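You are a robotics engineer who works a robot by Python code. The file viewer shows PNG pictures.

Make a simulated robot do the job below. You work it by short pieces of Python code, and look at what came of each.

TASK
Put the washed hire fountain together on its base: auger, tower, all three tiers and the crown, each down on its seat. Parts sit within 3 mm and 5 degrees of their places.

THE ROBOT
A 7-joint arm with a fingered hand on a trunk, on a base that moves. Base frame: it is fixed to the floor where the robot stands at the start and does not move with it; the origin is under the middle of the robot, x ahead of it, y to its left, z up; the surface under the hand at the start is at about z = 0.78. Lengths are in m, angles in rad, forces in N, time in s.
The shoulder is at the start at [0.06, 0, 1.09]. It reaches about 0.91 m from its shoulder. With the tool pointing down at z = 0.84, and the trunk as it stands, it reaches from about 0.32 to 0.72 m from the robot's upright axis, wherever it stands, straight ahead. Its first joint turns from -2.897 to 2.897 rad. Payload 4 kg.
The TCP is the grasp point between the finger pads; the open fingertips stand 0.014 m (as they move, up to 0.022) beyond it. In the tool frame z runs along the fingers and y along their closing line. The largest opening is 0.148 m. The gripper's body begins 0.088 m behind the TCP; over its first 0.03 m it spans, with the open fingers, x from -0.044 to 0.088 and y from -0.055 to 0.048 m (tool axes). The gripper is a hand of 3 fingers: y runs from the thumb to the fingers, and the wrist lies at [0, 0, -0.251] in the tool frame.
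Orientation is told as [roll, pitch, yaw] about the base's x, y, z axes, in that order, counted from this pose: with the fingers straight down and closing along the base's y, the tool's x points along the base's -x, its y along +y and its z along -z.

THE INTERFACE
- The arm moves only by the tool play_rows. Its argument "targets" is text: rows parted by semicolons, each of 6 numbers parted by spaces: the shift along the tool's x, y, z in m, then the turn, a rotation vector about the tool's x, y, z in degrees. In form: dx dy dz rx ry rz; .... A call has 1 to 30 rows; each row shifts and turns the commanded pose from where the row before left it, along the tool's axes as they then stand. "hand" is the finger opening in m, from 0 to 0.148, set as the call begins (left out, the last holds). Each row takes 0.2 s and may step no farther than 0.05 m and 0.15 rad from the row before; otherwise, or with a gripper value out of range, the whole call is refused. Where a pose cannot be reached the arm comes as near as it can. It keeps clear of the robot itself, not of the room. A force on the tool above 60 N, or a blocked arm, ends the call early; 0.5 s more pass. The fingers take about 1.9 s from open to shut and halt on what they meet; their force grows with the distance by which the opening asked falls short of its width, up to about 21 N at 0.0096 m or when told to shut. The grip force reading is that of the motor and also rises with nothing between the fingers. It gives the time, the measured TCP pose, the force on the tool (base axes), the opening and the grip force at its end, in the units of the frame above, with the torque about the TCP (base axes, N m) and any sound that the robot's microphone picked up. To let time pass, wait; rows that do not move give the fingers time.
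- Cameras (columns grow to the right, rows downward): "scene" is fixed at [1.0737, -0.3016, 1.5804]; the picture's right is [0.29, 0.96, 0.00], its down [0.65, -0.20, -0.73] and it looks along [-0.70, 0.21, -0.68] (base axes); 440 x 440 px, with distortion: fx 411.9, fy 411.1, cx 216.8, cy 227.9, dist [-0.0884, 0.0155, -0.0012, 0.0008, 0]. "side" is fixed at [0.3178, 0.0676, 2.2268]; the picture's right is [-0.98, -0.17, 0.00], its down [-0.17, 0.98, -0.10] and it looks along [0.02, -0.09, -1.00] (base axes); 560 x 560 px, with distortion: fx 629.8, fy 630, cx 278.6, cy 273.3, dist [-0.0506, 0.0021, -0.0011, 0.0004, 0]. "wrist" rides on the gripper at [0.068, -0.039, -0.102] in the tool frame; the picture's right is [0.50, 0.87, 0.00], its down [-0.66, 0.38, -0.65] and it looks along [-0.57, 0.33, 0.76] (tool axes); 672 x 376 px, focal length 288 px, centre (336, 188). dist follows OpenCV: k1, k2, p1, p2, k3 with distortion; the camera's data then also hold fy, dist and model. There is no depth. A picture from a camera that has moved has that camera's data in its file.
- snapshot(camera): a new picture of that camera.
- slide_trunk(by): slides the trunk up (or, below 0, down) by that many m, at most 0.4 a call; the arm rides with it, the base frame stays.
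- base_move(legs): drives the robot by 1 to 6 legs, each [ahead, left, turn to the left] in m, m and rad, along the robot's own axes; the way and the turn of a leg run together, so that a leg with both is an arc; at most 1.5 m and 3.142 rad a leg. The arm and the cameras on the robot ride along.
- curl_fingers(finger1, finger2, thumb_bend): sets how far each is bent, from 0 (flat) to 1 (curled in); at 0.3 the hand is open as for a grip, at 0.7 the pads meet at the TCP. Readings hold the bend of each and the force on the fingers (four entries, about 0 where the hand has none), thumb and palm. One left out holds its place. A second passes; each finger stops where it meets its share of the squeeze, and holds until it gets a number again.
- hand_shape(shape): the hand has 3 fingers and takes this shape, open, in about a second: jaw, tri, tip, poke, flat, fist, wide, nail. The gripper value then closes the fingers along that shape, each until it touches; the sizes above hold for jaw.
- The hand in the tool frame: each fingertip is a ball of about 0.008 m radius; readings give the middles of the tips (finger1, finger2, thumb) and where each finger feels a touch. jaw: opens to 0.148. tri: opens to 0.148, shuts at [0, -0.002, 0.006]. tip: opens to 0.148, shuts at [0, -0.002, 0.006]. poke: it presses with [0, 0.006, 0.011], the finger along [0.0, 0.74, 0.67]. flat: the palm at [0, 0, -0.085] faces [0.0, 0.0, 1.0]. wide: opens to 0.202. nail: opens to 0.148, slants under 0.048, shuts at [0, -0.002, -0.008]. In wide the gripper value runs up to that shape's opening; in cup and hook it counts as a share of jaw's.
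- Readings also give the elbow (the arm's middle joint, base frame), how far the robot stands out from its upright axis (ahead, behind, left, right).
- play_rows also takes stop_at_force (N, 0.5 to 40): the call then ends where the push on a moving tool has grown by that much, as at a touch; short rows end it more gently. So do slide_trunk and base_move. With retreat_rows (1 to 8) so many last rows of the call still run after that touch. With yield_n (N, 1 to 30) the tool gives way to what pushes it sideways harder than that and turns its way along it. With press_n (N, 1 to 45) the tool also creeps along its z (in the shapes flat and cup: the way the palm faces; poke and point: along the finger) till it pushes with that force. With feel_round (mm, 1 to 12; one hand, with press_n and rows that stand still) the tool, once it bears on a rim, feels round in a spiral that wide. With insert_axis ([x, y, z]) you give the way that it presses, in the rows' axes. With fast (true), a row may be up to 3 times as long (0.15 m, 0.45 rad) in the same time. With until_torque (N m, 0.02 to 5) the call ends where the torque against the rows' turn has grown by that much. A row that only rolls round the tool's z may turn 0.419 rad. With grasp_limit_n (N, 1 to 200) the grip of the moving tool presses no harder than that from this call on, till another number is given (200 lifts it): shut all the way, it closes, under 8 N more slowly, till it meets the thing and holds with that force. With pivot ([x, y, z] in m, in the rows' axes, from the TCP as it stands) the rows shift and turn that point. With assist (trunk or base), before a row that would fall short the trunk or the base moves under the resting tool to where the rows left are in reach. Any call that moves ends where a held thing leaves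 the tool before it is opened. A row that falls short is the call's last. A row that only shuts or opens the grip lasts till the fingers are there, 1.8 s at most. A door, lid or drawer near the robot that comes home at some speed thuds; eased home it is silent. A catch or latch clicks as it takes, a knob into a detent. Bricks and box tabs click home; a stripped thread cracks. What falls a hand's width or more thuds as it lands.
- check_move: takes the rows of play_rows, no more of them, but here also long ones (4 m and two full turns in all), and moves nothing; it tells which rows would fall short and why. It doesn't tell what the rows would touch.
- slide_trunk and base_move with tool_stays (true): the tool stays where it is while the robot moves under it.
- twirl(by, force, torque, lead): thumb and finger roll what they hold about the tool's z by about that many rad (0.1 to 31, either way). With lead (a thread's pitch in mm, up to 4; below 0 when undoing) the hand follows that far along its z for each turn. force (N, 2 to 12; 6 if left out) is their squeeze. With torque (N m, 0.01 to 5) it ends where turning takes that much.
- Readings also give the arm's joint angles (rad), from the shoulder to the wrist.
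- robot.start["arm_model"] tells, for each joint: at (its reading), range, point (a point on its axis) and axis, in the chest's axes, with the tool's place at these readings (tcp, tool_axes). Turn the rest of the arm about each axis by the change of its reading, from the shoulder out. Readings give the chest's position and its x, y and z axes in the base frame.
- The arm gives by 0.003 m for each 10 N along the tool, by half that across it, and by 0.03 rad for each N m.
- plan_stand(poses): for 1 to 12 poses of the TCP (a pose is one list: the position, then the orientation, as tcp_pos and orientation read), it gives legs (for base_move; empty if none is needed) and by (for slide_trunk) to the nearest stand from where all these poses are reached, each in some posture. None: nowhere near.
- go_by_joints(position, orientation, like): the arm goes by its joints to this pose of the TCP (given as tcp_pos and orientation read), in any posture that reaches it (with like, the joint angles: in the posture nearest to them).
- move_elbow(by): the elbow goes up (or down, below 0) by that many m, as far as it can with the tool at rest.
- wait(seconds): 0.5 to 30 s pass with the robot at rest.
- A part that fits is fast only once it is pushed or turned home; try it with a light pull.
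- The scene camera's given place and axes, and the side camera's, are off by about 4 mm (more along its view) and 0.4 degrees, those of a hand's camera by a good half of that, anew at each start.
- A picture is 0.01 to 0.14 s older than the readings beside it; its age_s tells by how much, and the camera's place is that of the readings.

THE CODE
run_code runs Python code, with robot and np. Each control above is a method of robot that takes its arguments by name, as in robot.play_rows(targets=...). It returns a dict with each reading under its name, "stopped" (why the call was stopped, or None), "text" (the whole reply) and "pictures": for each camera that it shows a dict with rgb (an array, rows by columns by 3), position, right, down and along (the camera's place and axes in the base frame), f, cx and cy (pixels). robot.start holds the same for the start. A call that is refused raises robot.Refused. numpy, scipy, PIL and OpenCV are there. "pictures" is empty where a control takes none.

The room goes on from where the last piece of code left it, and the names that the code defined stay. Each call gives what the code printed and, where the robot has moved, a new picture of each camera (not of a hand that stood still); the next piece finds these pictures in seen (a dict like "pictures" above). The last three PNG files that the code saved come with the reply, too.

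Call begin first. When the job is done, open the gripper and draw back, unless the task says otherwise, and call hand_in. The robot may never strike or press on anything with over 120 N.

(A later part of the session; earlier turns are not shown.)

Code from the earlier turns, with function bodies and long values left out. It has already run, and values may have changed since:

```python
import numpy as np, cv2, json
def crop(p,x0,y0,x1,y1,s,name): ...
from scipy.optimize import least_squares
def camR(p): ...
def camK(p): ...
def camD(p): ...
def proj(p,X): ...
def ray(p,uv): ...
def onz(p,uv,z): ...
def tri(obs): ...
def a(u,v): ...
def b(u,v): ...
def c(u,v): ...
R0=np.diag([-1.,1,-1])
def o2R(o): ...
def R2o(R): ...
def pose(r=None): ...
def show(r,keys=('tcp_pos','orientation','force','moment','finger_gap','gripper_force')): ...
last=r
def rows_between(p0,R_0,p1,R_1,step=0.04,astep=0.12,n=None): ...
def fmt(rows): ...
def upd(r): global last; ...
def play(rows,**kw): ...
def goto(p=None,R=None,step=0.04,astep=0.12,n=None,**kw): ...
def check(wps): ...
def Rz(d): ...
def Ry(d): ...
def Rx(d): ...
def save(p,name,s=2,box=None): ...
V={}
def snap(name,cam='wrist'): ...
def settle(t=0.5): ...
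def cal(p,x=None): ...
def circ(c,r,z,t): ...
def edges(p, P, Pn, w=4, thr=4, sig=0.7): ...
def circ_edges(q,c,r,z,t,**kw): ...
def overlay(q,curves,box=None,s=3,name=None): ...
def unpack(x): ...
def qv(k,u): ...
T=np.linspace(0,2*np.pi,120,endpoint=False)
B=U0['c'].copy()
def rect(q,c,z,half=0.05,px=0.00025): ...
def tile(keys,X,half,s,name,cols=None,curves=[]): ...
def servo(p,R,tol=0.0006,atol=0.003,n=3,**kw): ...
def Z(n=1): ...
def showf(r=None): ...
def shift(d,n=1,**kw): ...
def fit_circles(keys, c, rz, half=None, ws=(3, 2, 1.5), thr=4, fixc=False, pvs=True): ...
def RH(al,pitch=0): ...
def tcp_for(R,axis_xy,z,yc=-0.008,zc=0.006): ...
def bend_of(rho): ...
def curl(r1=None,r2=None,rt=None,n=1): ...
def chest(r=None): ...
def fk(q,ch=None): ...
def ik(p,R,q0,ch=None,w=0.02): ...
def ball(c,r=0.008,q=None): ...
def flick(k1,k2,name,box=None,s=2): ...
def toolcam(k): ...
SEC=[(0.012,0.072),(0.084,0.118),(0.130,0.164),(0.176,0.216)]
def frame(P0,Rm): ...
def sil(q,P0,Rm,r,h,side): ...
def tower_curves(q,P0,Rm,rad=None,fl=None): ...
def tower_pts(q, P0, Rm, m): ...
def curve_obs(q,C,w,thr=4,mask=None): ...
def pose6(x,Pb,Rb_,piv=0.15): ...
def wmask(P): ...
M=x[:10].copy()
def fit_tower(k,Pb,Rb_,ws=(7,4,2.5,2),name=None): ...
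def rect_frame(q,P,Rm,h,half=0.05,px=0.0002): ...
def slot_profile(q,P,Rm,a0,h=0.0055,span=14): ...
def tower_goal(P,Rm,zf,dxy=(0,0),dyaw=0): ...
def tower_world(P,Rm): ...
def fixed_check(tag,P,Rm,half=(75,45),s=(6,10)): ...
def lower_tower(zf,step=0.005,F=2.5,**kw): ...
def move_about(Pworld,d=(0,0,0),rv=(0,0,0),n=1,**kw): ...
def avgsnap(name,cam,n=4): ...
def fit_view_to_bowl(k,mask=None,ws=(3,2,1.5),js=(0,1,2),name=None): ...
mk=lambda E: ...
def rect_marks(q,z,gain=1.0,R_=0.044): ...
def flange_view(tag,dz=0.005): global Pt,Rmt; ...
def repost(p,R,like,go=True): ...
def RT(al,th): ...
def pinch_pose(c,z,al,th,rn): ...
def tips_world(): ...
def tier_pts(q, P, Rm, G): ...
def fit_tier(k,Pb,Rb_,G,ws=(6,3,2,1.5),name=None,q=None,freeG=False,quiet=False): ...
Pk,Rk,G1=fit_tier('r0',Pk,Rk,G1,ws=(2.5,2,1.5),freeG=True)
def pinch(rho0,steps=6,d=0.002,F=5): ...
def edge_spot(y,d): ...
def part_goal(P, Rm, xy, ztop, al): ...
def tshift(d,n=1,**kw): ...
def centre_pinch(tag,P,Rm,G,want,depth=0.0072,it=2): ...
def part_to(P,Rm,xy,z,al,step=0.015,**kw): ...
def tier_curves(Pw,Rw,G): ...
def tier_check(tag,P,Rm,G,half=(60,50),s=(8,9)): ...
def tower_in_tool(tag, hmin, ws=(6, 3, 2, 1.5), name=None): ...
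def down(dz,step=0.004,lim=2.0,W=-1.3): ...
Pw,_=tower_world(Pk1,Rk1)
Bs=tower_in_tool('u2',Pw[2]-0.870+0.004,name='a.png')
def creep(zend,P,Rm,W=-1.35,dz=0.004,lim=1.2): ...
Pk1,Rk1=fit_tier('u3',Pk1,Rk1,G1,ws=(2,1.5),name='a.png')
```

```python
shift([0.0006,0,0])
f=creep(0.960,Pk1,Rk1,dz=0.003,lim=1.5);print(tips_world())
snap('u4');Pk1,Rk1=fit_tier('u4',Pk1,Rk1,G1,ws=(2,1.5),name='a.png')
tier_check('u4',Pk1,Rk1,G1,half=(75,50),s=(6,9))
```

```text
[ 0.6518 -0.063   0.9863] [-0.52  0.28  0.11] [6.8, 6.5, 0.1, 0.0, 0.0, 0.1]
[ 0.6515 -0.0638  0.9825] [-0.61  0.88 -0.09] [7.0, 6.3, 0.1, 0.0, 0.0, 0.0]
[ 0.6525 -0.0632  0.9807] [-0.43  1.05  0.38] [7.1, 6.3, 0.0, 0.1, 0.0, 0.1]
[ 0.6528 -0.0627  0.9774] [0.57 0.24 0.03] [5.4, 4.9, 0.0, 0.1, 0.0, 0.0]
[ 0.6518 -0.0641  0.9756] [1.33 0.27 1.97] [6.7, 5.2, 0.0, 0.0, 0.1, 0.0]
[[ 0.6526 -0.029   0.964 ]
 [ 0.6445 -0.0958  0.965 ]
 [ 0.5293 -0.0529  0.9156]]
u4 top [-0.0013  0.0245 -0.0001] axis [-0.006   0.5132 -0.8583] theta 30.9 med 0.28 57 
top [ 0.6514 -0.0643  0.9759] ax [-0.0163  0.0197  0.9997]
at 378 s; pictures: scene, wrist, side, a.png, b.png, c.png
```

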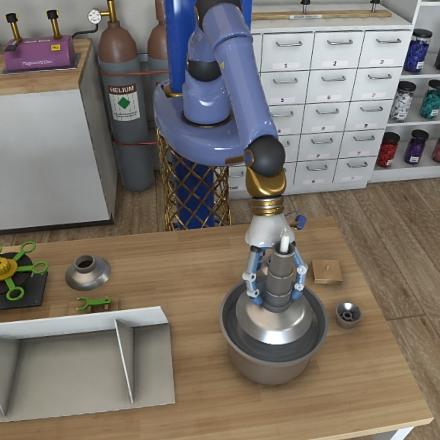

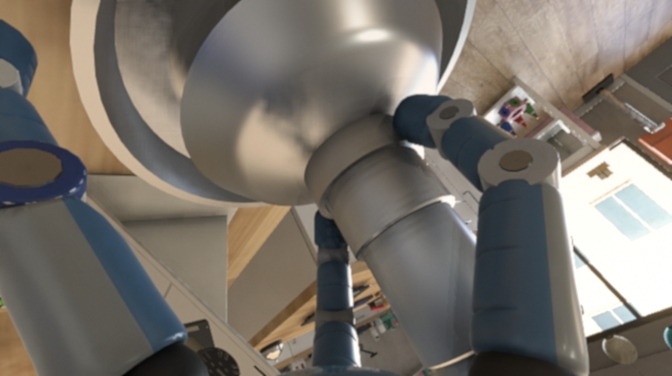

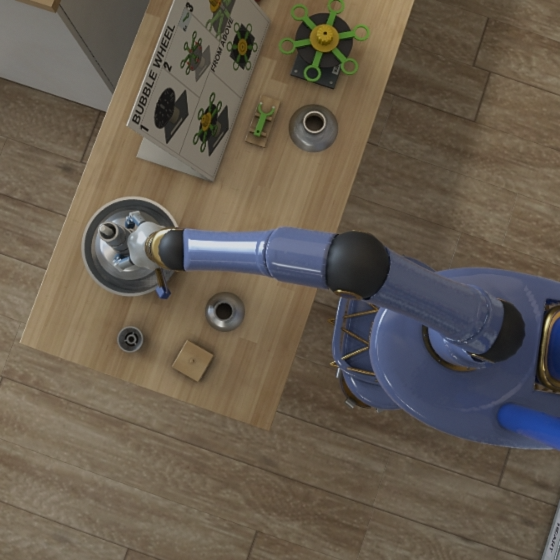

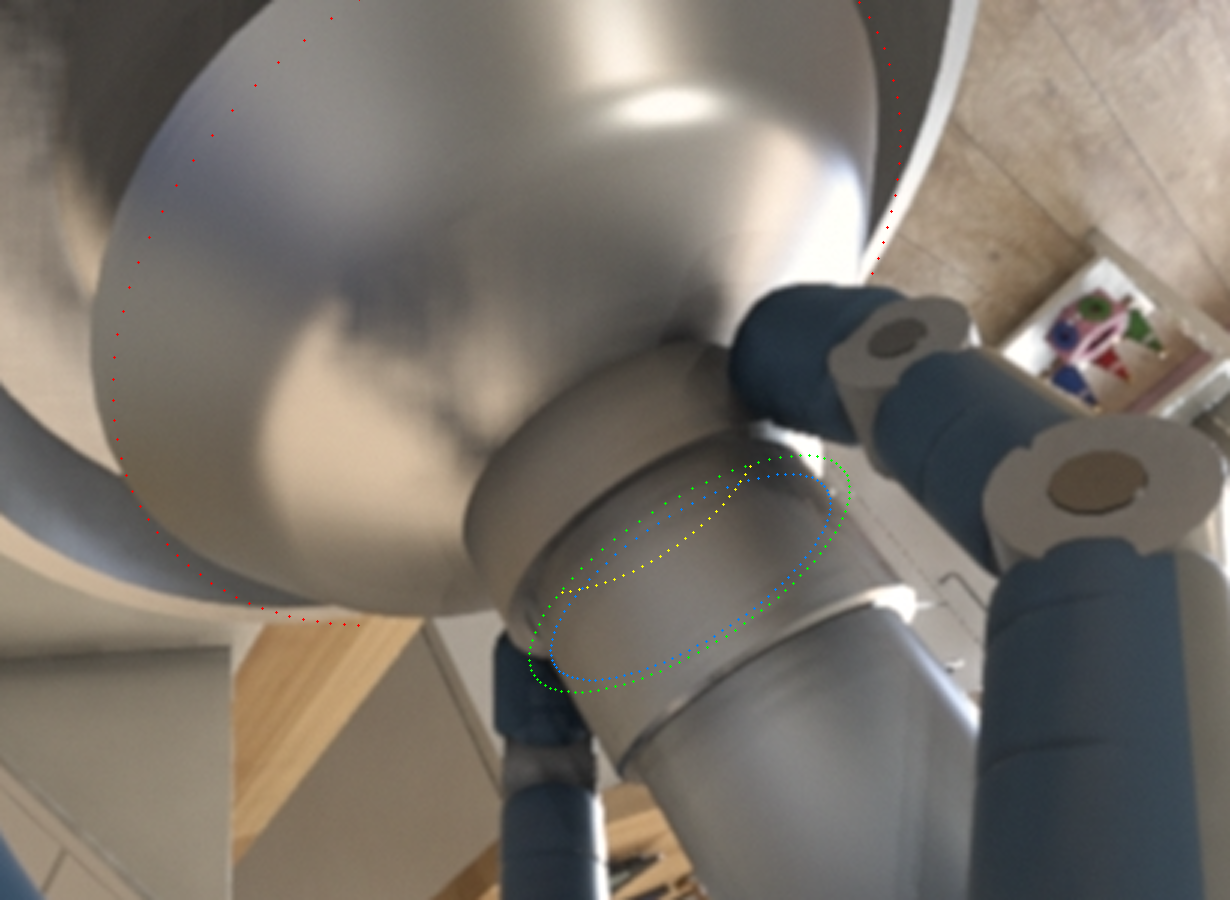

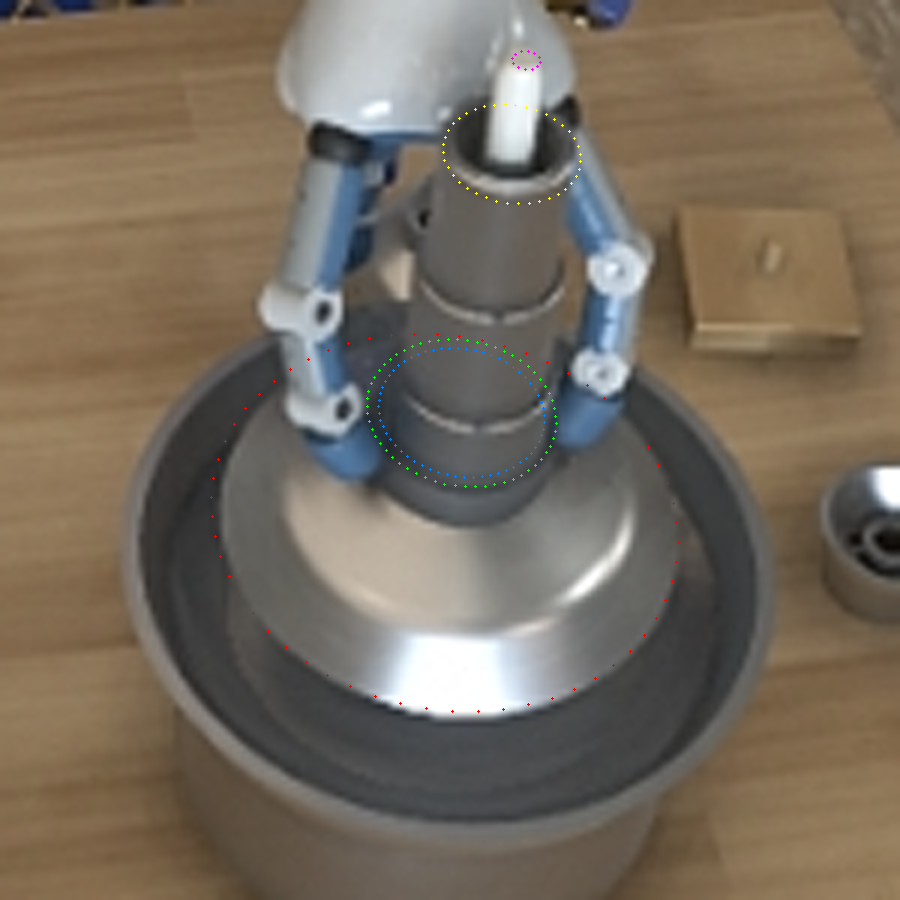

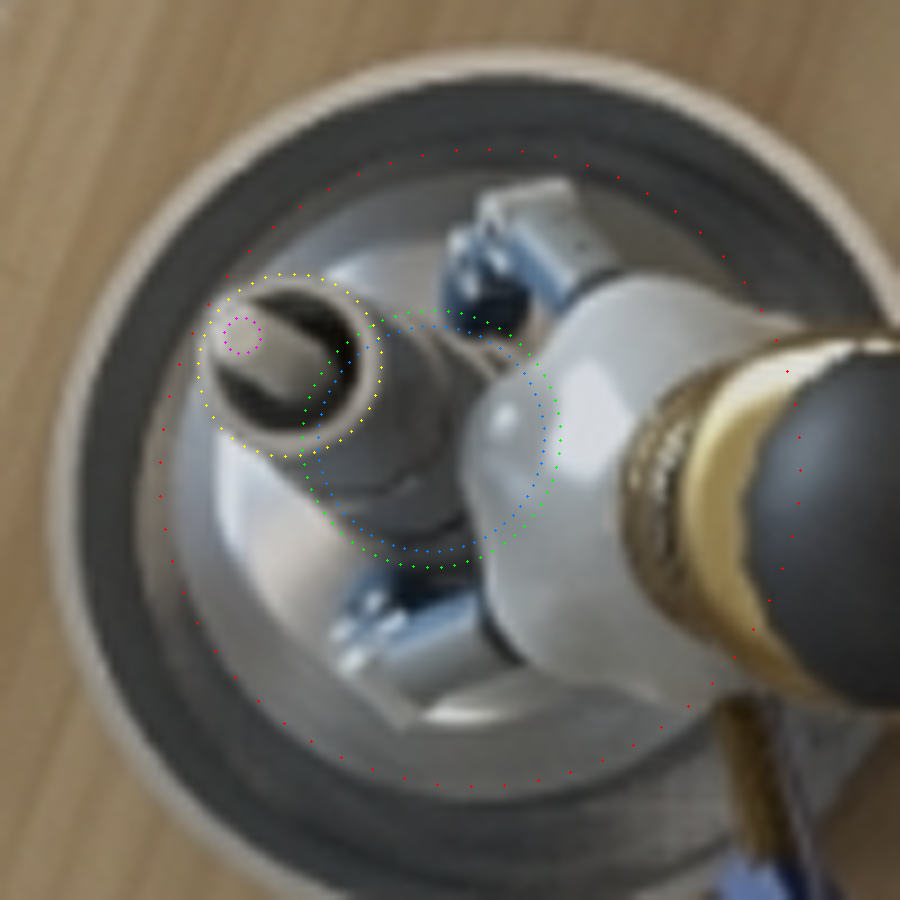

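```python
Pq,Rq=fit_tier('u4',Pk1-0.005*Rk1[:,2],Rk1,G1,ws=(8,5,3,2,1.5));print(tower_world(Pq,Rq))
curl(0.048,0.048);showf();curl(0.06,0.06);showf()
shift([-0.02,0.002,0.012],4);showf()
shift([-0.06,0.005,0.04],6);settle();showf()
snap('u5');snap('u5s','scene');snap('u5t','side')
def standing_tier(tag,ztop,G,name='a.png',ws=(5,3,2,1.5),q=None):
    q=q or cal(V[tag]);P,Rm=fit_tier(tag,np.r_[B,ztop],np.eye(3),G,ws=ws,q=q,quiet=True)
    print(tag,'top',P,'axis',Rm[:,2],'tilt',np.degrees(np.arccos(Rm[2,2])).round(2))
    if name: tile([q],P-[0,0,0.02],150 if q['cam']=='wrist' else 60,3 if q['cam']=='wrist' else 8,name,curves=tier_pts(q,P,Rm,G)[:2]+[circ(B,r_,0.870+h,T[::2]) for r_,h in zip(M[1:4],M[6:9])])
    return P,Rm
standing_tier('u5',0.968,G1);standing_tier('u5s',0.968,G1,'b.png',ws=(3,2,1.5));
```

```text
u4 top [0.0003 0.0188 0.0042] axis [ 0.0011  0.4969 -0.8678] theta 29.8 med 0.34 111 
(array([ 0.6489, -0.0627,  0.9692]), array([[ 0.9975, -0.0616, -0.0344],
       [ 0.0626,  0.9976,  0.0286],
       [ 0.0325, -0.0307,  0.999 ]]))
tcp_pos=[0.6313, -0.061, 0.962] | orientation=[0.556, -0.025, -1.67] | force=[0.0, -0.2, 0.0] | moment=[0.0, 0.03, -0.03] | finger_gap=0.1285 | gripper_force=0.1 | stopped= None
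    [[0.043, 0.0243, 0.0056], [-0.0423, 0.0245, 0.0059], [-0.0005, -0.1114, -0.0138]] [0.0, 0.1, 0.1, 0.0, 0.1, 0.0] [('mean force', [0.47, 0.18, 0.0])]
tcp_pos=[0.6313, -0.0609, 0.9621] | orientation=[0.556, -0.025, -1.67] | force=[-0.8, -0.3, 0.1] | moment=[0.0, -0.01, 0.01] | finger_gap=0.1382 | gripper_force=0.1 | stopped= None
    [[0.0527, 0.0315, 0.0063], [-0.0535, 0.0312, 0.0056], [-0.0005, -0.1114, -0.0138]] [0.1, 0.0, 0.0, 0.1, 0.0, 0.0] [('mean force', [-0.07, -0.03, 0.06])]
tcp_pos=[0.6109, -0.0591, 0.9736] | orientation=[0.558, -0.025, -1.67] | force=[-0.3, -0.2, 0.4] | moment=[-0.01, -0.01, 0.01] | finger_gap=0.1382 | gripper_force=0.1 | stopped= None
    [[0.0527, 0.0315, 0.0063], [-0.0535, 0.0312, 0.0056], [-0.0005, -0.1114, -0.0138]] [0.1, 0.0, 0.0, 0.0, 0.1, 0.0] []
tcp_pos=[0.5522, -0.0522, 1.0133] | orientation=[0.556, -0.025, -1.67] | force=[-0.7, -0.4, 0.2] | moment=[0.01, -0.01, 0.0] | finger_gap=0.1382 | gripper_force=0.0 | stopped= None
    [[0.0527, 0.0315, 0.0063], [-0.0535, 0.0312, 0.0056], [-0.0005, -0.1114, -0.0138]] [0.0, 0.1, 0.0, 0.0, 0.1, 0.1] [('mean force', [0.23, -0.23, -0.11])]
u5 top [ 0.6518 -0.0626  0.9671] axis [-0.0464  0.0286  0.9985] tilt 3.13
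u5s top [ 0.6452 -0.0597  0.9609] axis [-0.021   0.0129  0.9997] tilt 1.41
at 383 s; pictures: scene, wrist, side, a.png, b.png
```

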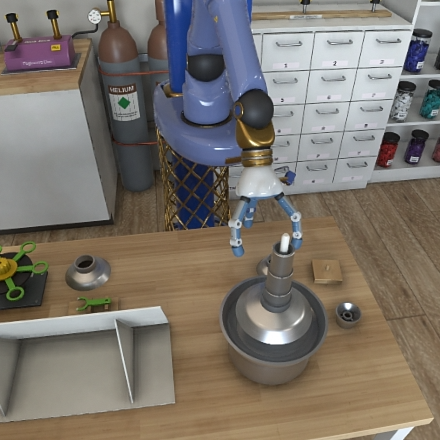

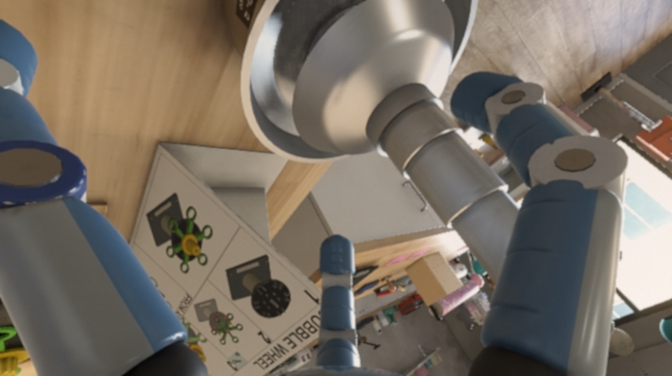

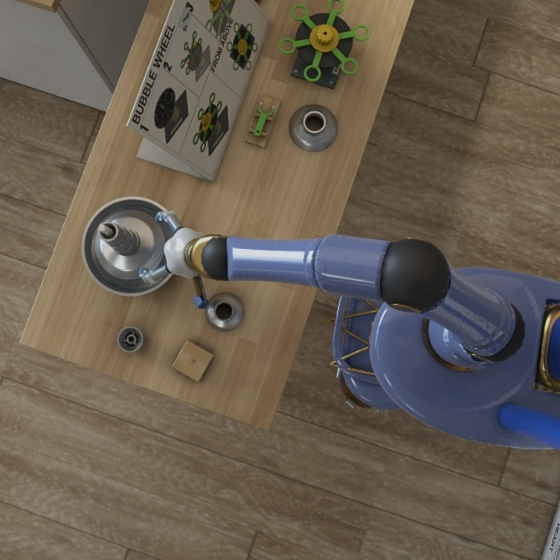

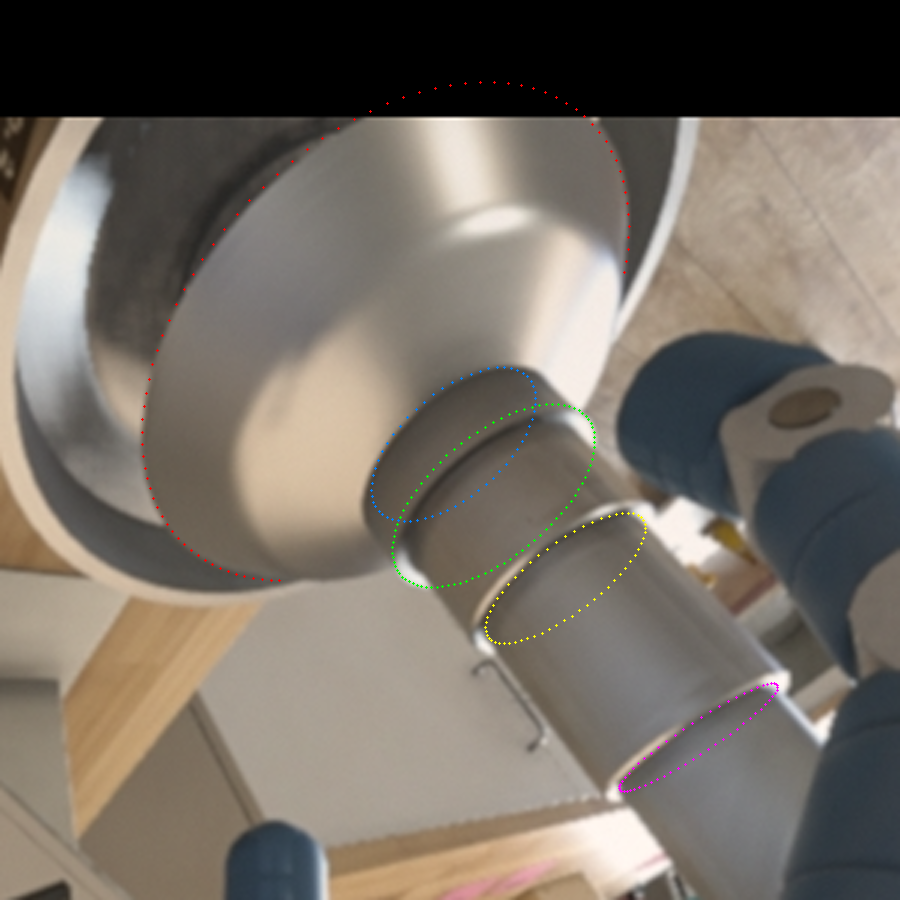

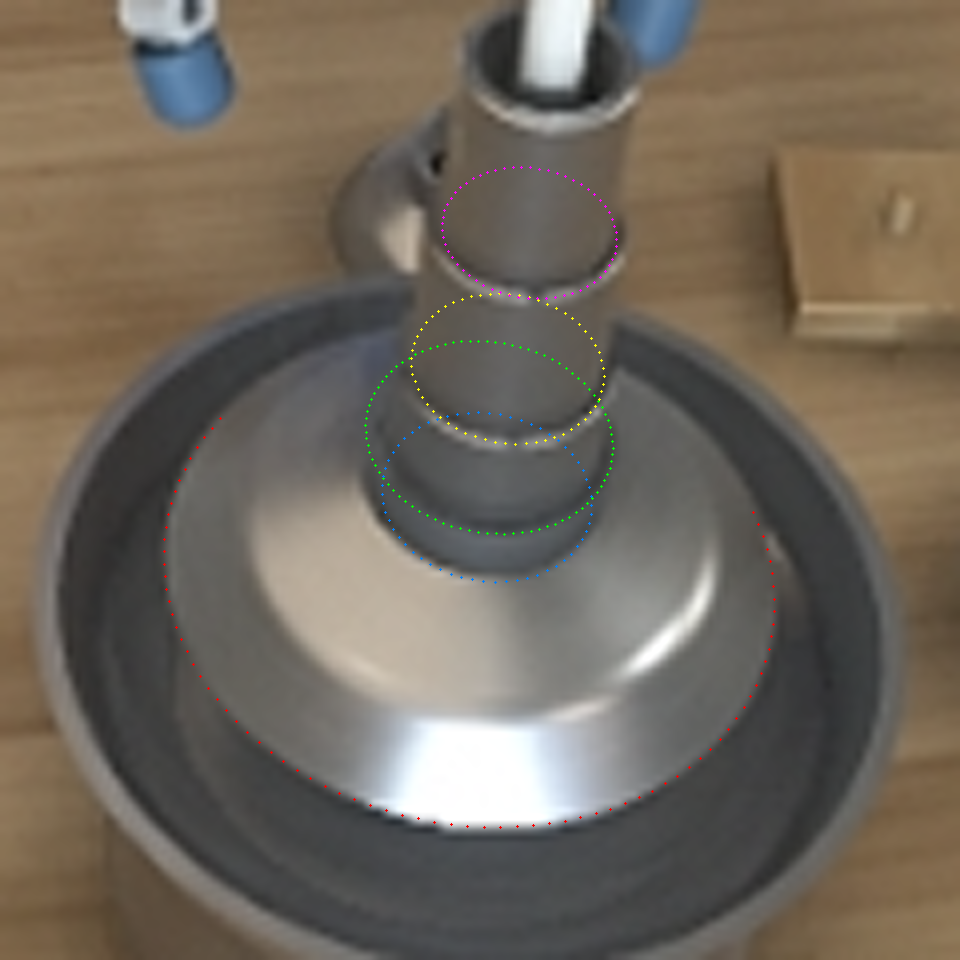

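```python
def ring_views(tag,z,azs=(-65,0,55),d=0.165):
    out=[]
    for i,az in enumerate(azs):
        R=Rz(az-30)@R0;p=np.r_[B-d*np.array([np.cos(np.radians(az)),np.sin(np.radians(az))]),z]
        p0,_=pose();a0=np.degrees(np.arctan2(*(B-p0[:2])[::-1]))
        if abs(a0-az)>35:
            am=(a0+az)/2;goto(np.r_[B-(d+0.01)*np.array([np.cos(np.radians(am)),np.sin(np.radians(am))]),z],Rz(am-30)@R0)
        goto(p,R);settle();snap(f'{tag}{i}');out.append(f'{tag}{i}');print(az,last['tcp_pos'],last['joint angles'])
    return out
goto([0.47,-0.04,1.07],RT(-5,15))
upd(robot.hand_shape(shape='wide'))
ks=ring_views('v',1.06,azs=(-55,0,50))
def multi_tier(qs,ztop,G,ws=(4,2.5,1.5,1.5),name='a.png',half=90,s=3,rimspan=115):
    x=np.zeros(5);Pb=np.r_[B,ztop]
    def pts(q,x):
        P,Rm=pose6(x,Pb,np.eye(3),0);c=Rm.T@(q['position']-P);a0=np.arctan2(c[1],c[0]);f=lambda r_,h,a_,b_,n:P+circ([0,0],r_,h,a0+np.radians(np.linspace(a_,b_,n)))@Rm.T
        return [f(G[0],-G[3],-rimspan,rimspan,80)]
    for w in ws:
        O=[curve_obs(q,pts(q,x),w if q['cam']=='wrist' else min(w,2),thr=2.5) for q in qs]
        def res(x): return np.concatenate([(((proj(q,X)-E)*N).sum(1))[ok] for q,o in zip(qs,O) for X,(ok,E,N) in zip(pts(q,x),o)])
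        s_=least_squares(res,x,loss='cauchy',f_scale=max(0.4,w/4),x_scale=0.001);x=s_.x
    P,Rm=pose6(x,Pb,np.eye(3),0);print('top',P,'off',(P[:2]-B)*1000,'rim centre',P-G[3]*Rm[:,2],'axis',Rm[:,2],'tilt',np.degrees(np.arccos(Rm[2,2])).round(2),'med',np.median(np.abs(s_.fun)).round(2),len(s_.fun))
    tile(qs,P-[0,0,0.02],half,s,name,cols=3,curves=tier_curves(P,Rm,G)[:2]);return P,Rm
def fit_view_rim(k):
    # fix a view on the bowl's rim (outer top edge far side, inner top edge)
    return fit_view_to_bowl(k,js=(2,),ws=(3,2,1.5))
snap('vs','scene');snap('vt','side')
qs=[fit_view_rim(k) for k in ks+['vs','u5t']]
multi_tier(qs,0.968,G1,half=75,s=3);
```

```text
-55 [0.558, 0.0735, 1.0598] [0.038, 0.892, 0.374, 0.901, -0.291, 1.382, 0.166]
0 [0.4862, -0.0632, 1.0593] [0.485, 0.688, 0.592, 1.354, -0.38, 1.216, -0.916]
50 [0.5465, -0.1895, 1.0596] [0.543, 1.018, 0.677, 0.754, -0.567, 1.499, -2.014]
v0 view fix [ 0.0004 -0.0001 -0.0012 -0.0001 -0.     -0.0001] 222 0.14
v1 view fix [-0.0003 -0.     -0.0021  0.0001 -0.0001  0.    ] 219 0.13
v2 view fix [ 0.0012 -0.     -0.001  -0.      0.0003  0.0002] 230 0.14
vs view fix [ 0.0001  0.0001 -0.0016 -0.0005 -0.0002  0.0004] 236 0.12
u5t view fix [-0.0001  0.     -0.      0.     -0.0001 -0.    ] 213 0.08
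top [ 0.6515 -0.0625  0.9693] off [-0.8592 -0.6878] rim centre [ 0.6517 -0.0626  0.9192] axis [-0.0051  0.0021  1.    ] tilt 0.32 med 0.23 365
at 394 s; pictures: scene, wrist, side, a.png
```

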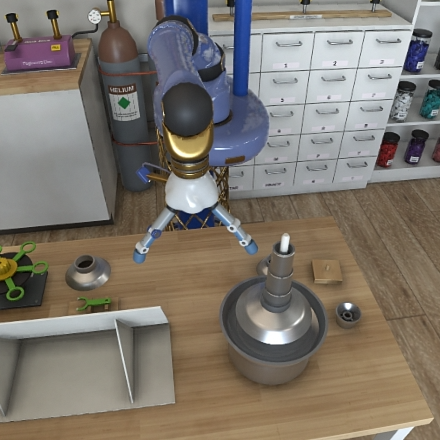

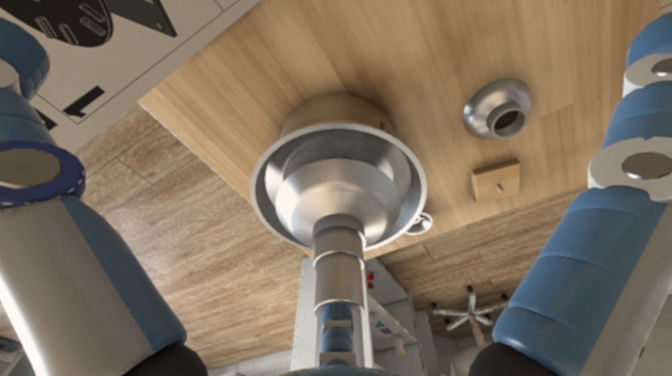

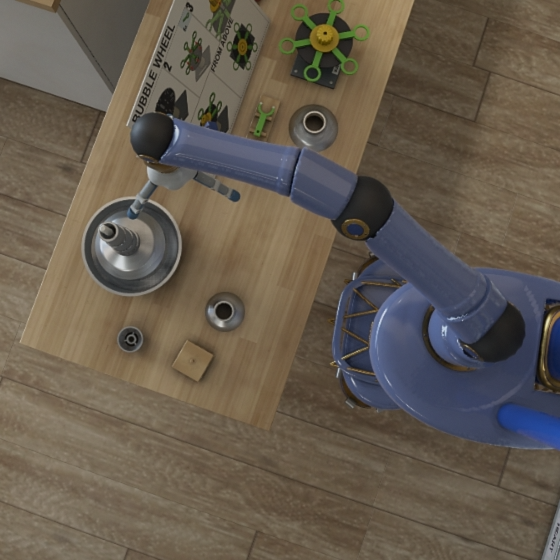

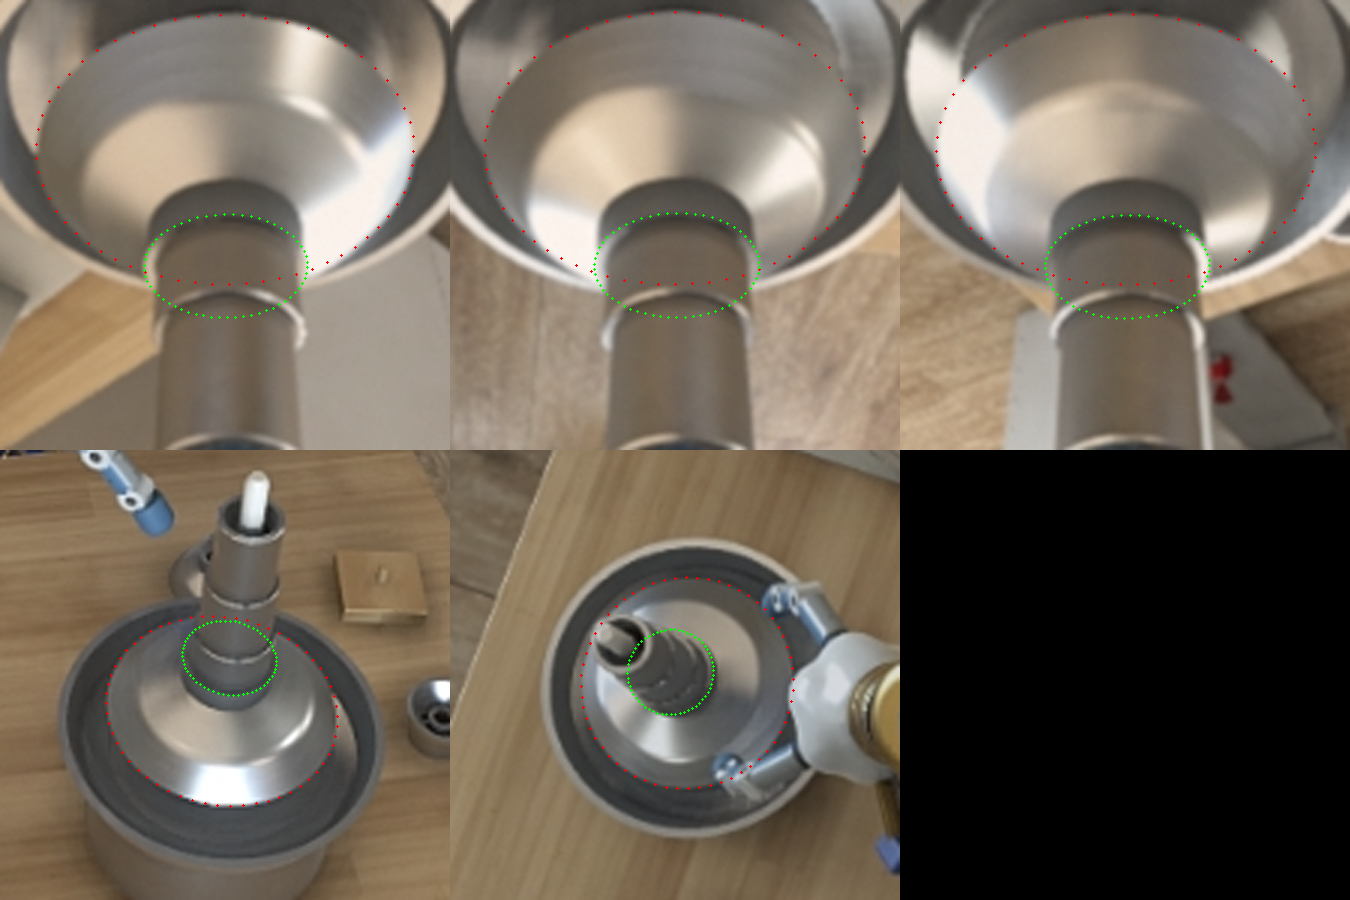

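```python
goto([0.45,-0.25,1.08],Rz(-30)@R0)
repost([0.36,-0.36,1.05],Rz(-90)@R0,[0.7,0.45,0,1.8,0,0.9,-0.8])
q=cal(snap('x0t','side'));T2=np.array([0.3149,-0.4253,0.825])
for i,(yaw,z,o) in enumerate([(-120,0.925,0.04),(-30,0.925,0.04)]):
    R=Rz(yaw)@R0;off=R@np.array([0.068,-0.039,0]);off=off/np.linalg.norm(off)*o
    goto(np.r_[T2[:2]+off[:2],z],R,astep=0.14);settle();show(last);snap(f'x{i}')
rz0=[(0.059,0.7795),(0.026,0.826),(0.0223,0.826),(0.026,0.808),(0.0225,0.805)]
c_,rz_,Qs=fit_circles(['x0','x1'],T2[:2],rz0[:1],ws=(6,3,2))
tile(['x0','x1'],[c_[0],c_[1],0.81],85,4,'a.png',curves=[circ(c_,r_,z_,T[::2]) for r_,z_ in [rz_[0]]+rz0[1:]]);
```

```text
repost [ 0.71  0.64 -0.02  1.34  0.01  1.16 -0.74] 0.0003 zmin 1.05 dist to tower 0.276 x 0.36 0.45 y -0.36 -0.25
[0.728, 0.642, 0.002, 1.342, -0.002, 1.154, -0.726] None
tcp_pos=[0.314, -0.3857, 0.9258] | orientation=[-0.003, -0.003, -2.093] | force=[-0.7, 0.5, -0.6] | moment=[-0.01, -0.02, 0.04] | finger_gap=0.2016 | gripper_force=0.1 | stopped= None
tcp_pos=[0.2749, -0.4252, 0.925] | orientation=[0.006, 0.001, -0.525] | force=[-0.9, -0.8, 0.5] | moment=[0.02, -0.03, 0.0] | finger_gap=0.2016 | gripper_force=0.1 | stopped= None
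c [ 0.3143 -0.4228] rz [[0.0592, 0.7776]] med 0.15
at 403 s; pictures: scene, wrist, side, a.png
```

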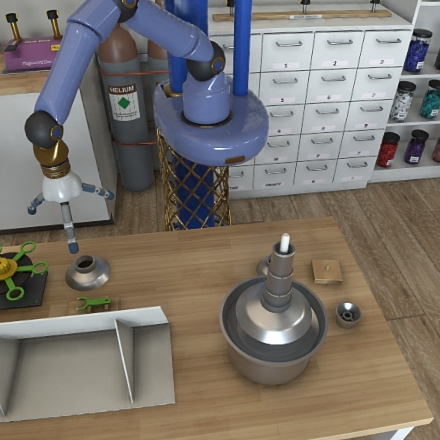

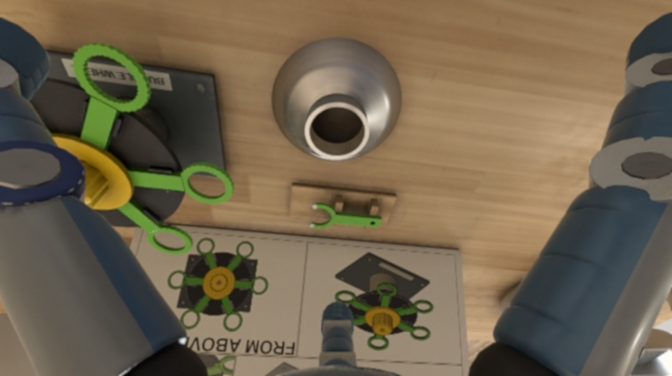

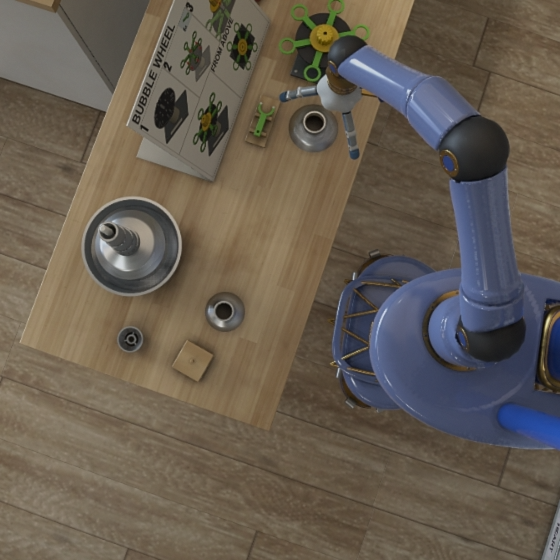

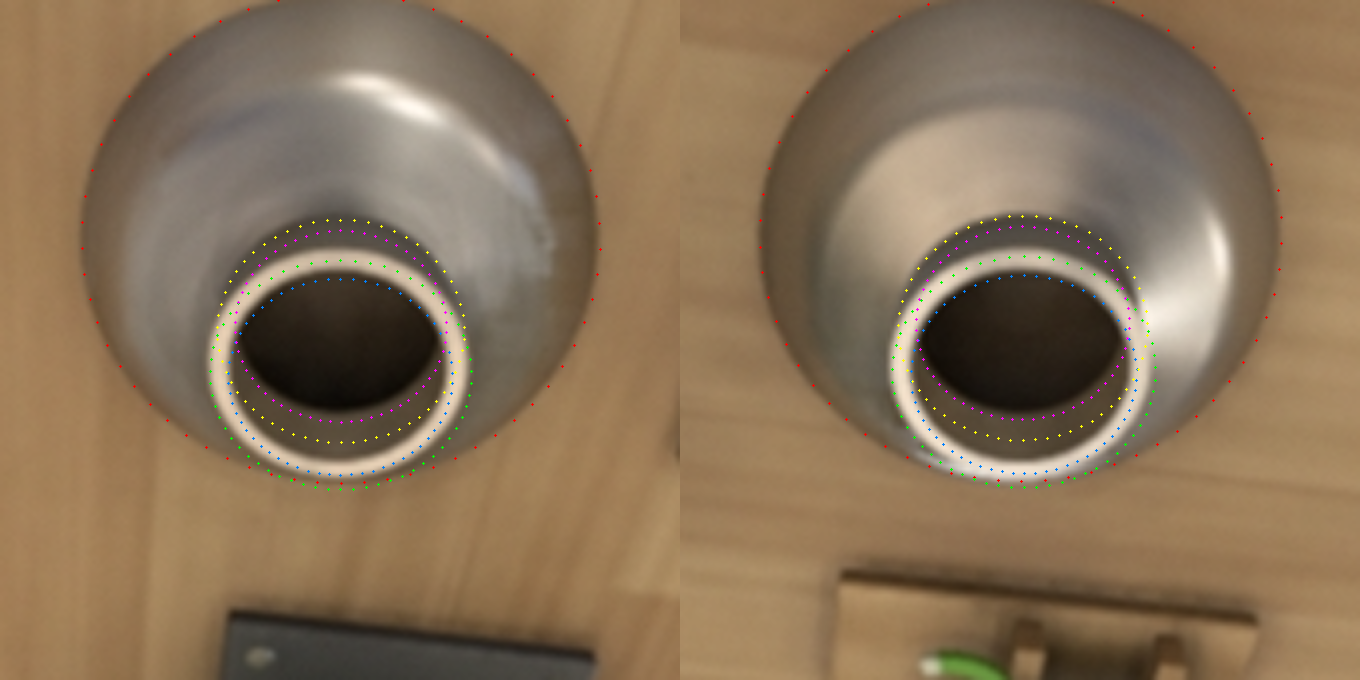

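```python
c_,rz_,Qs=fit_circles(['x0','x1'],c_,[(0.059,0.778),(0.026,0.8225),(0.0223,0.8225),(0.026,0.805),(0.0223,0.802)],half=[None,None,None,'near','far'],ws=(2,1.5,1.5),thr=2)
T2=c_;ZT2=rz_[1:3,1].mean();G2=np.array([rz_[0,0],rz_[1,0],rz_[2,0],ZT2-rz_[0,1],0.020]);print(G2,ZT2)
p_,R_,_=pinch_pose(T2,ZT2-0.007,-9,16,0.0245)
goto([0.30,-0.41,0.94],Rz(-80)@R0);goto(p_+[0,0,0.09],R_)
for i in range(3): upd(robot.curl_fingers(finger1=bend_of(0.054),finger2=bend_of(0.054),thumb_bend=0.0))
goto(p_+[0,0,0.02],R_,step=0.015);servo(p_+[0,0,0.02],R_,n=1)
goto(p_+[0,0,0.002],R_,step=0.005);settle();showf();print(tips_world(),last['joint angles'])
snap('x2');p0,R_=pose();Pk2,Rk2,G2=fit_tier('x2',R_.T@(np.r_[T2,ZT2]-p0),R_.T,G2,freeG=True,name='a.png');print('pinch centre in tool',Pk2-0.0072*Rk2[:,2])
```

```text
c [ 0.3143 -0.4229] rz [[0.0592, 0.7775], [0.026, 0.8218], [0.022, 0.8218], [0.0256, 0.8045], [0.0226, 0.8013]] med 0.14
[0.0592 0.026  0.022  0.0443 0.02  ] 0.8218433522803361
tcp_pos=[0.294, -0.4211, 0.8167] | orientation=[0.28, -0.002, -1.728] | force=[0.0, -0.6, -1.0] | moment=[0.01, -0.03, 0.0] | finger_gap=0.1336 | gripper_force=0.2 | stopped= None
    [[0.0466, 0.0271, 0.0069], [-0.0468, 0.0268, 0.0059], [0.0001, -0.1121, -0.0152]] [0.0, 0.0, 0.0, 0.0, 0.0, 0.0] [('mean force', [0.43, -0.1, 0.06])]
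[[ 0.3289 -0.3794  0.8175]
 [ 0.3137 -0.4716  0.8185]
 [ 0.1835 -0.4035  0.8003]] [1.115, 0.953, 0.18, 1.662, 0.19, 0.354, -1.04]
x2 top [-0.0012  0.0197 -0.0006] axis [-0.0018  0.279  -0.9603] theta 16.2 med 0.16 276 [0.0593 0.026  0.0223 0.0443 0.0196]
pinch centre in tool [-0.0012  0.0177  0.0063]
at 415 s; pictures: scene, wrist, side, a.png
```

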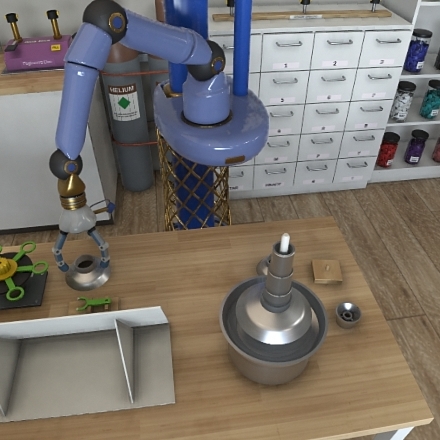

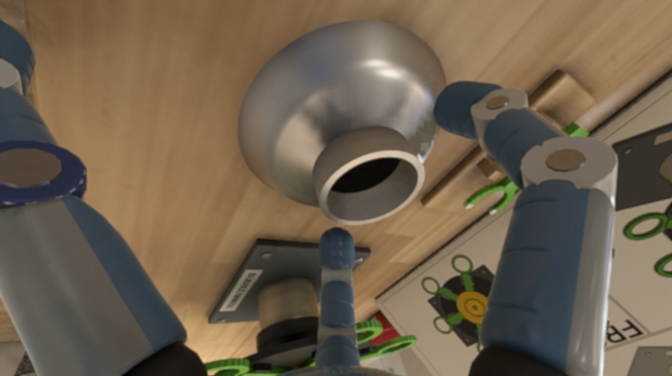

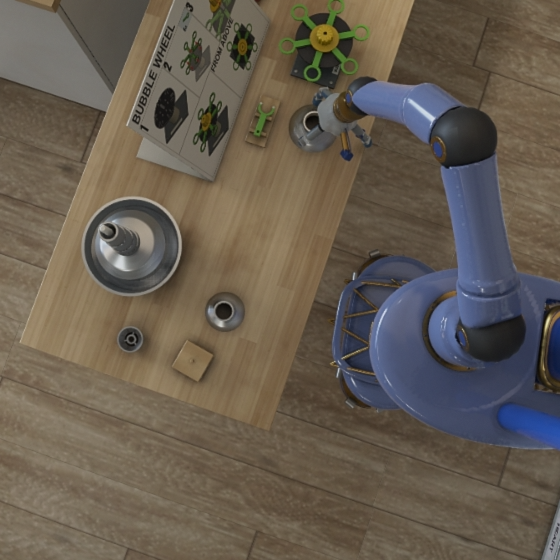

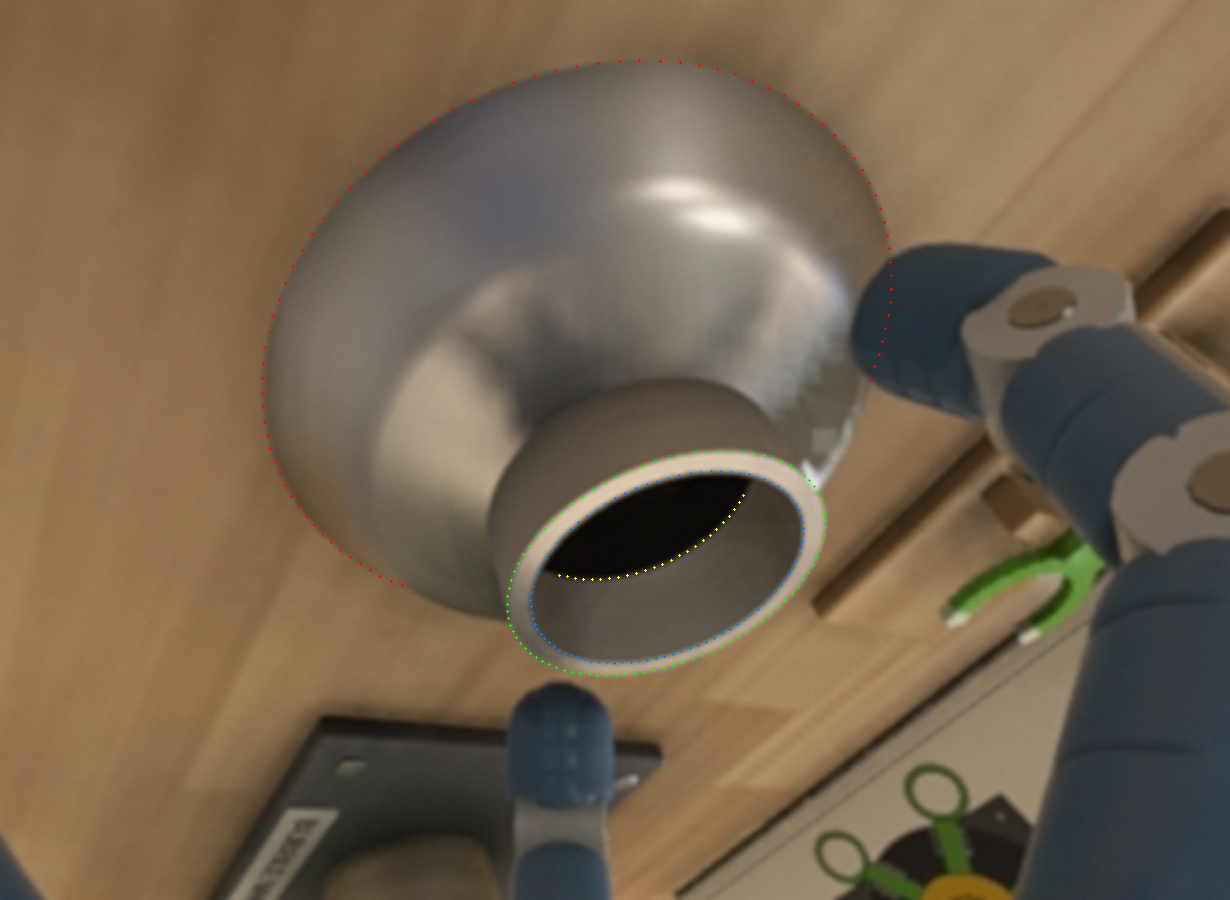

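```python
def squeeze(rho_touch,F=5.5):
    curl(rho_touch+0.006,rho_touch+0.006)
    for d in (0.002,0.0,-0.002,-0.0035,-0.005,-0.0065):
        curl(rho_touch+d,rho_touch+d);print(round(rho_touch+d,4),last['fingertips'][:2],last['finger forces'][:2],last['mean force'])
        if min(last['finger forces'][:2])>F:break
Pk2,Rk2=centre_pinch('x3',Pk2,Rk2,G2,[0,0.0183,0.0062],it=1)
squeeze(0.0365,4.5)
shift([0,0,0.010],5);settle();showf();snap('x4');Pk2,Rk2=fit_tier('x4',Pk2,Rk2,G2)
assert last['mean force'][2]<-0.4 and min(last['finger forces'][:2])>2
E2=edge_spot(-0.385,0.088)
part_to(Pk2,Rk2,E2,ZT2+0.010,-9,0.008)
shift([0,0,-0.014],12,stop_at_force=1.8);settle();showf()
curl(0.043,0.043);curl(0.054,0.054)
snap('x5');Pk2,Rk2=fit_tier('x5',Pk2,Rk2,G2);T2=tower_world(Pk2,Rk2)[0];print(T2)
p_,R_,off=pinch_pose(T2,T2[2]-0.007,-9,22,0.0237);goto(p_,R_,astep=0.03);print(tips_world(),last['force'])
p_,R_,off=pinch_pose(T2,T2[2]-0.007,-9,28,0.0237);goto(p_,R_,astep=0.03,stop_at_force=4);servo(p_,R_,n=1);showf();print(tips_world(),last['joint angles'])
snap('x6');p0,R_=pose();Pk2,Rk2=fit_tier('x6',R_.T@(T2-p0),R_.T,G2,name='a.png');print('pinch centre in tool',Pk2-0.0072*Rk2[:,2])
```

```text
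x3 top [-0.0001  0.0198 -0.0009] axis [-0.0028  0.2788 -0.9603] theta 16.2 med 0.15 276 
pinch centre in tool [-0.0001  0.0178  0.006 ]
0.0385 [[0.0348, 0.0197, 0.0053], [-0.0346, 0.0196, 0.006]] [0.0, 0.0] [0.07, -0.13, 0.05]
0.0365 [[0.033, 0.0198, 0.0056], [-0.0328, 0.0187, 0.0059]] [0.3, 0.0] [-0.06, 0.29, 0.02]
0.0345 [[0.0301, 0.0169, 0.0051], [-0.0318, 0.0173, 0.0061]] [3.5, 3.5] [0.33, 0.3, -0.12]
0.033 [[0.0307, 0.0164, 0.0069], [-0.03, 0.017, 0.0069]] [6.1, 6.5] [-0.08, -0.48, 0.87]
tcp_pos=[0.2939, -0.4206, 0.8266] | orientation=[0.28, -0.002, -1.728] | force=[0.7, 0.6, -0.3] | moment=[0.02, -0.01, -0.01] | finger_gap=0.1192 | gripper_force=5.6 | stopped= None
    [[0.0307, 0.0164, 0.0069], [-0.0302, 0.0159, 0.0055], [0.0001, -0.1121, -0.0152]] [5.8, 5.7, 0.0, 0.1, 0.1, 0.0] [('mean force', [-0.39, -0.1, -1.03]), ('touch', [[0.0256, 0.0173, 0.0065], [-0.0252, 0.0157, 0.0057], None])]
x4 top [-0.0006  0.0177 -0.0008] axis [-0.0089  0.2807 -0.9598] theta 16.3 med 0.17 261 
top [ 0.2761 -0.3855  0.8332] ax [ 0.0034 -0.0075  1.    ] [0.4, 0.2, -0.5] [5.8, 5.6] [1.182, 0.85, 0.227, 1.883, 0.194, 0.243, -1.075]
STOPPED stopped in row 11: the force on the tool changed by as much as was asked; the commanded pose now lies on the row's line, as far along as the tool got
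tcp_pos=[0.2613, -0.3817, 0.8164] | orientation=[0.28, -0.002, -1.728] | force=[-0.2, 0.7, 1.6] | moment=[-0.04, -0.03, 0.0] | finger_gap=0.1193 | gripper_force=6.1 | stopped= None
    [[0.0307, 0.0164, 0.0069], [-0.0302, 0.0159, 0.0055], [0.0001, -0.1121, -0.0152]] [6.1, 6.0, 0.1, 0.0, 0.1, 0.1] [('mean force', [0.13, 0.07, 0.71]), ('touch', [[0.0263, 0.0185, 0.0063], [-0.0256, 0.0146, 0.0055], None])]
x5 top [-0.0005  0.0186 -0.001 ] axis [-0.0018  0.2792 -0.9602] theta 16.2 med 0.16 275 
[ 0.2786 -0.385   0.8224]
[[ 0.2933 -0.3416  0.8182]
 [ 0.2789 -0.434   0.8177]
 [ 0.1511 -0.3656  0.7863]] [0.1, 0.0, 0.3]
tcp_pos=[0.2598, -0.3817, 0.8118] | orientation=[0.487, 0.003, -1.728] | force=[0.3, -0.5, -0.4] | moment=[-0.02, -0.01, 0.0] | finger_gap=0.1327 | gripper_force=0.1 | stopped= None
    [[0.0461, 0.0267, 0.0059], [-0.0474, 0.0267, 0.0068], [0.0001, -0.1121, -0.0152]] [0.0, 0.1, 0.0, 0.1, 0.0, 0.0] [('mean force', [-0.09, -0.03, -0.45])]
[[ 0.293  -0.3403  0.8192]
 [ 0.2788 -0.4327  0.8181]
 [ 0.155  -0.3649  0.7728]] [1.527, 0.979, 0.524, 1.967, 0.134, 0.035, -1.244]
x6 top [-0.0002  0.0212  0.0001] axis [ 0.0026  0.4678 -0.8838] theta 27.9 med 0.15 254 
pinch centre in tool [-0.0002  0.0178  0.0065]
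at 433 s; pictures: scene, wrist, side, a.png
```

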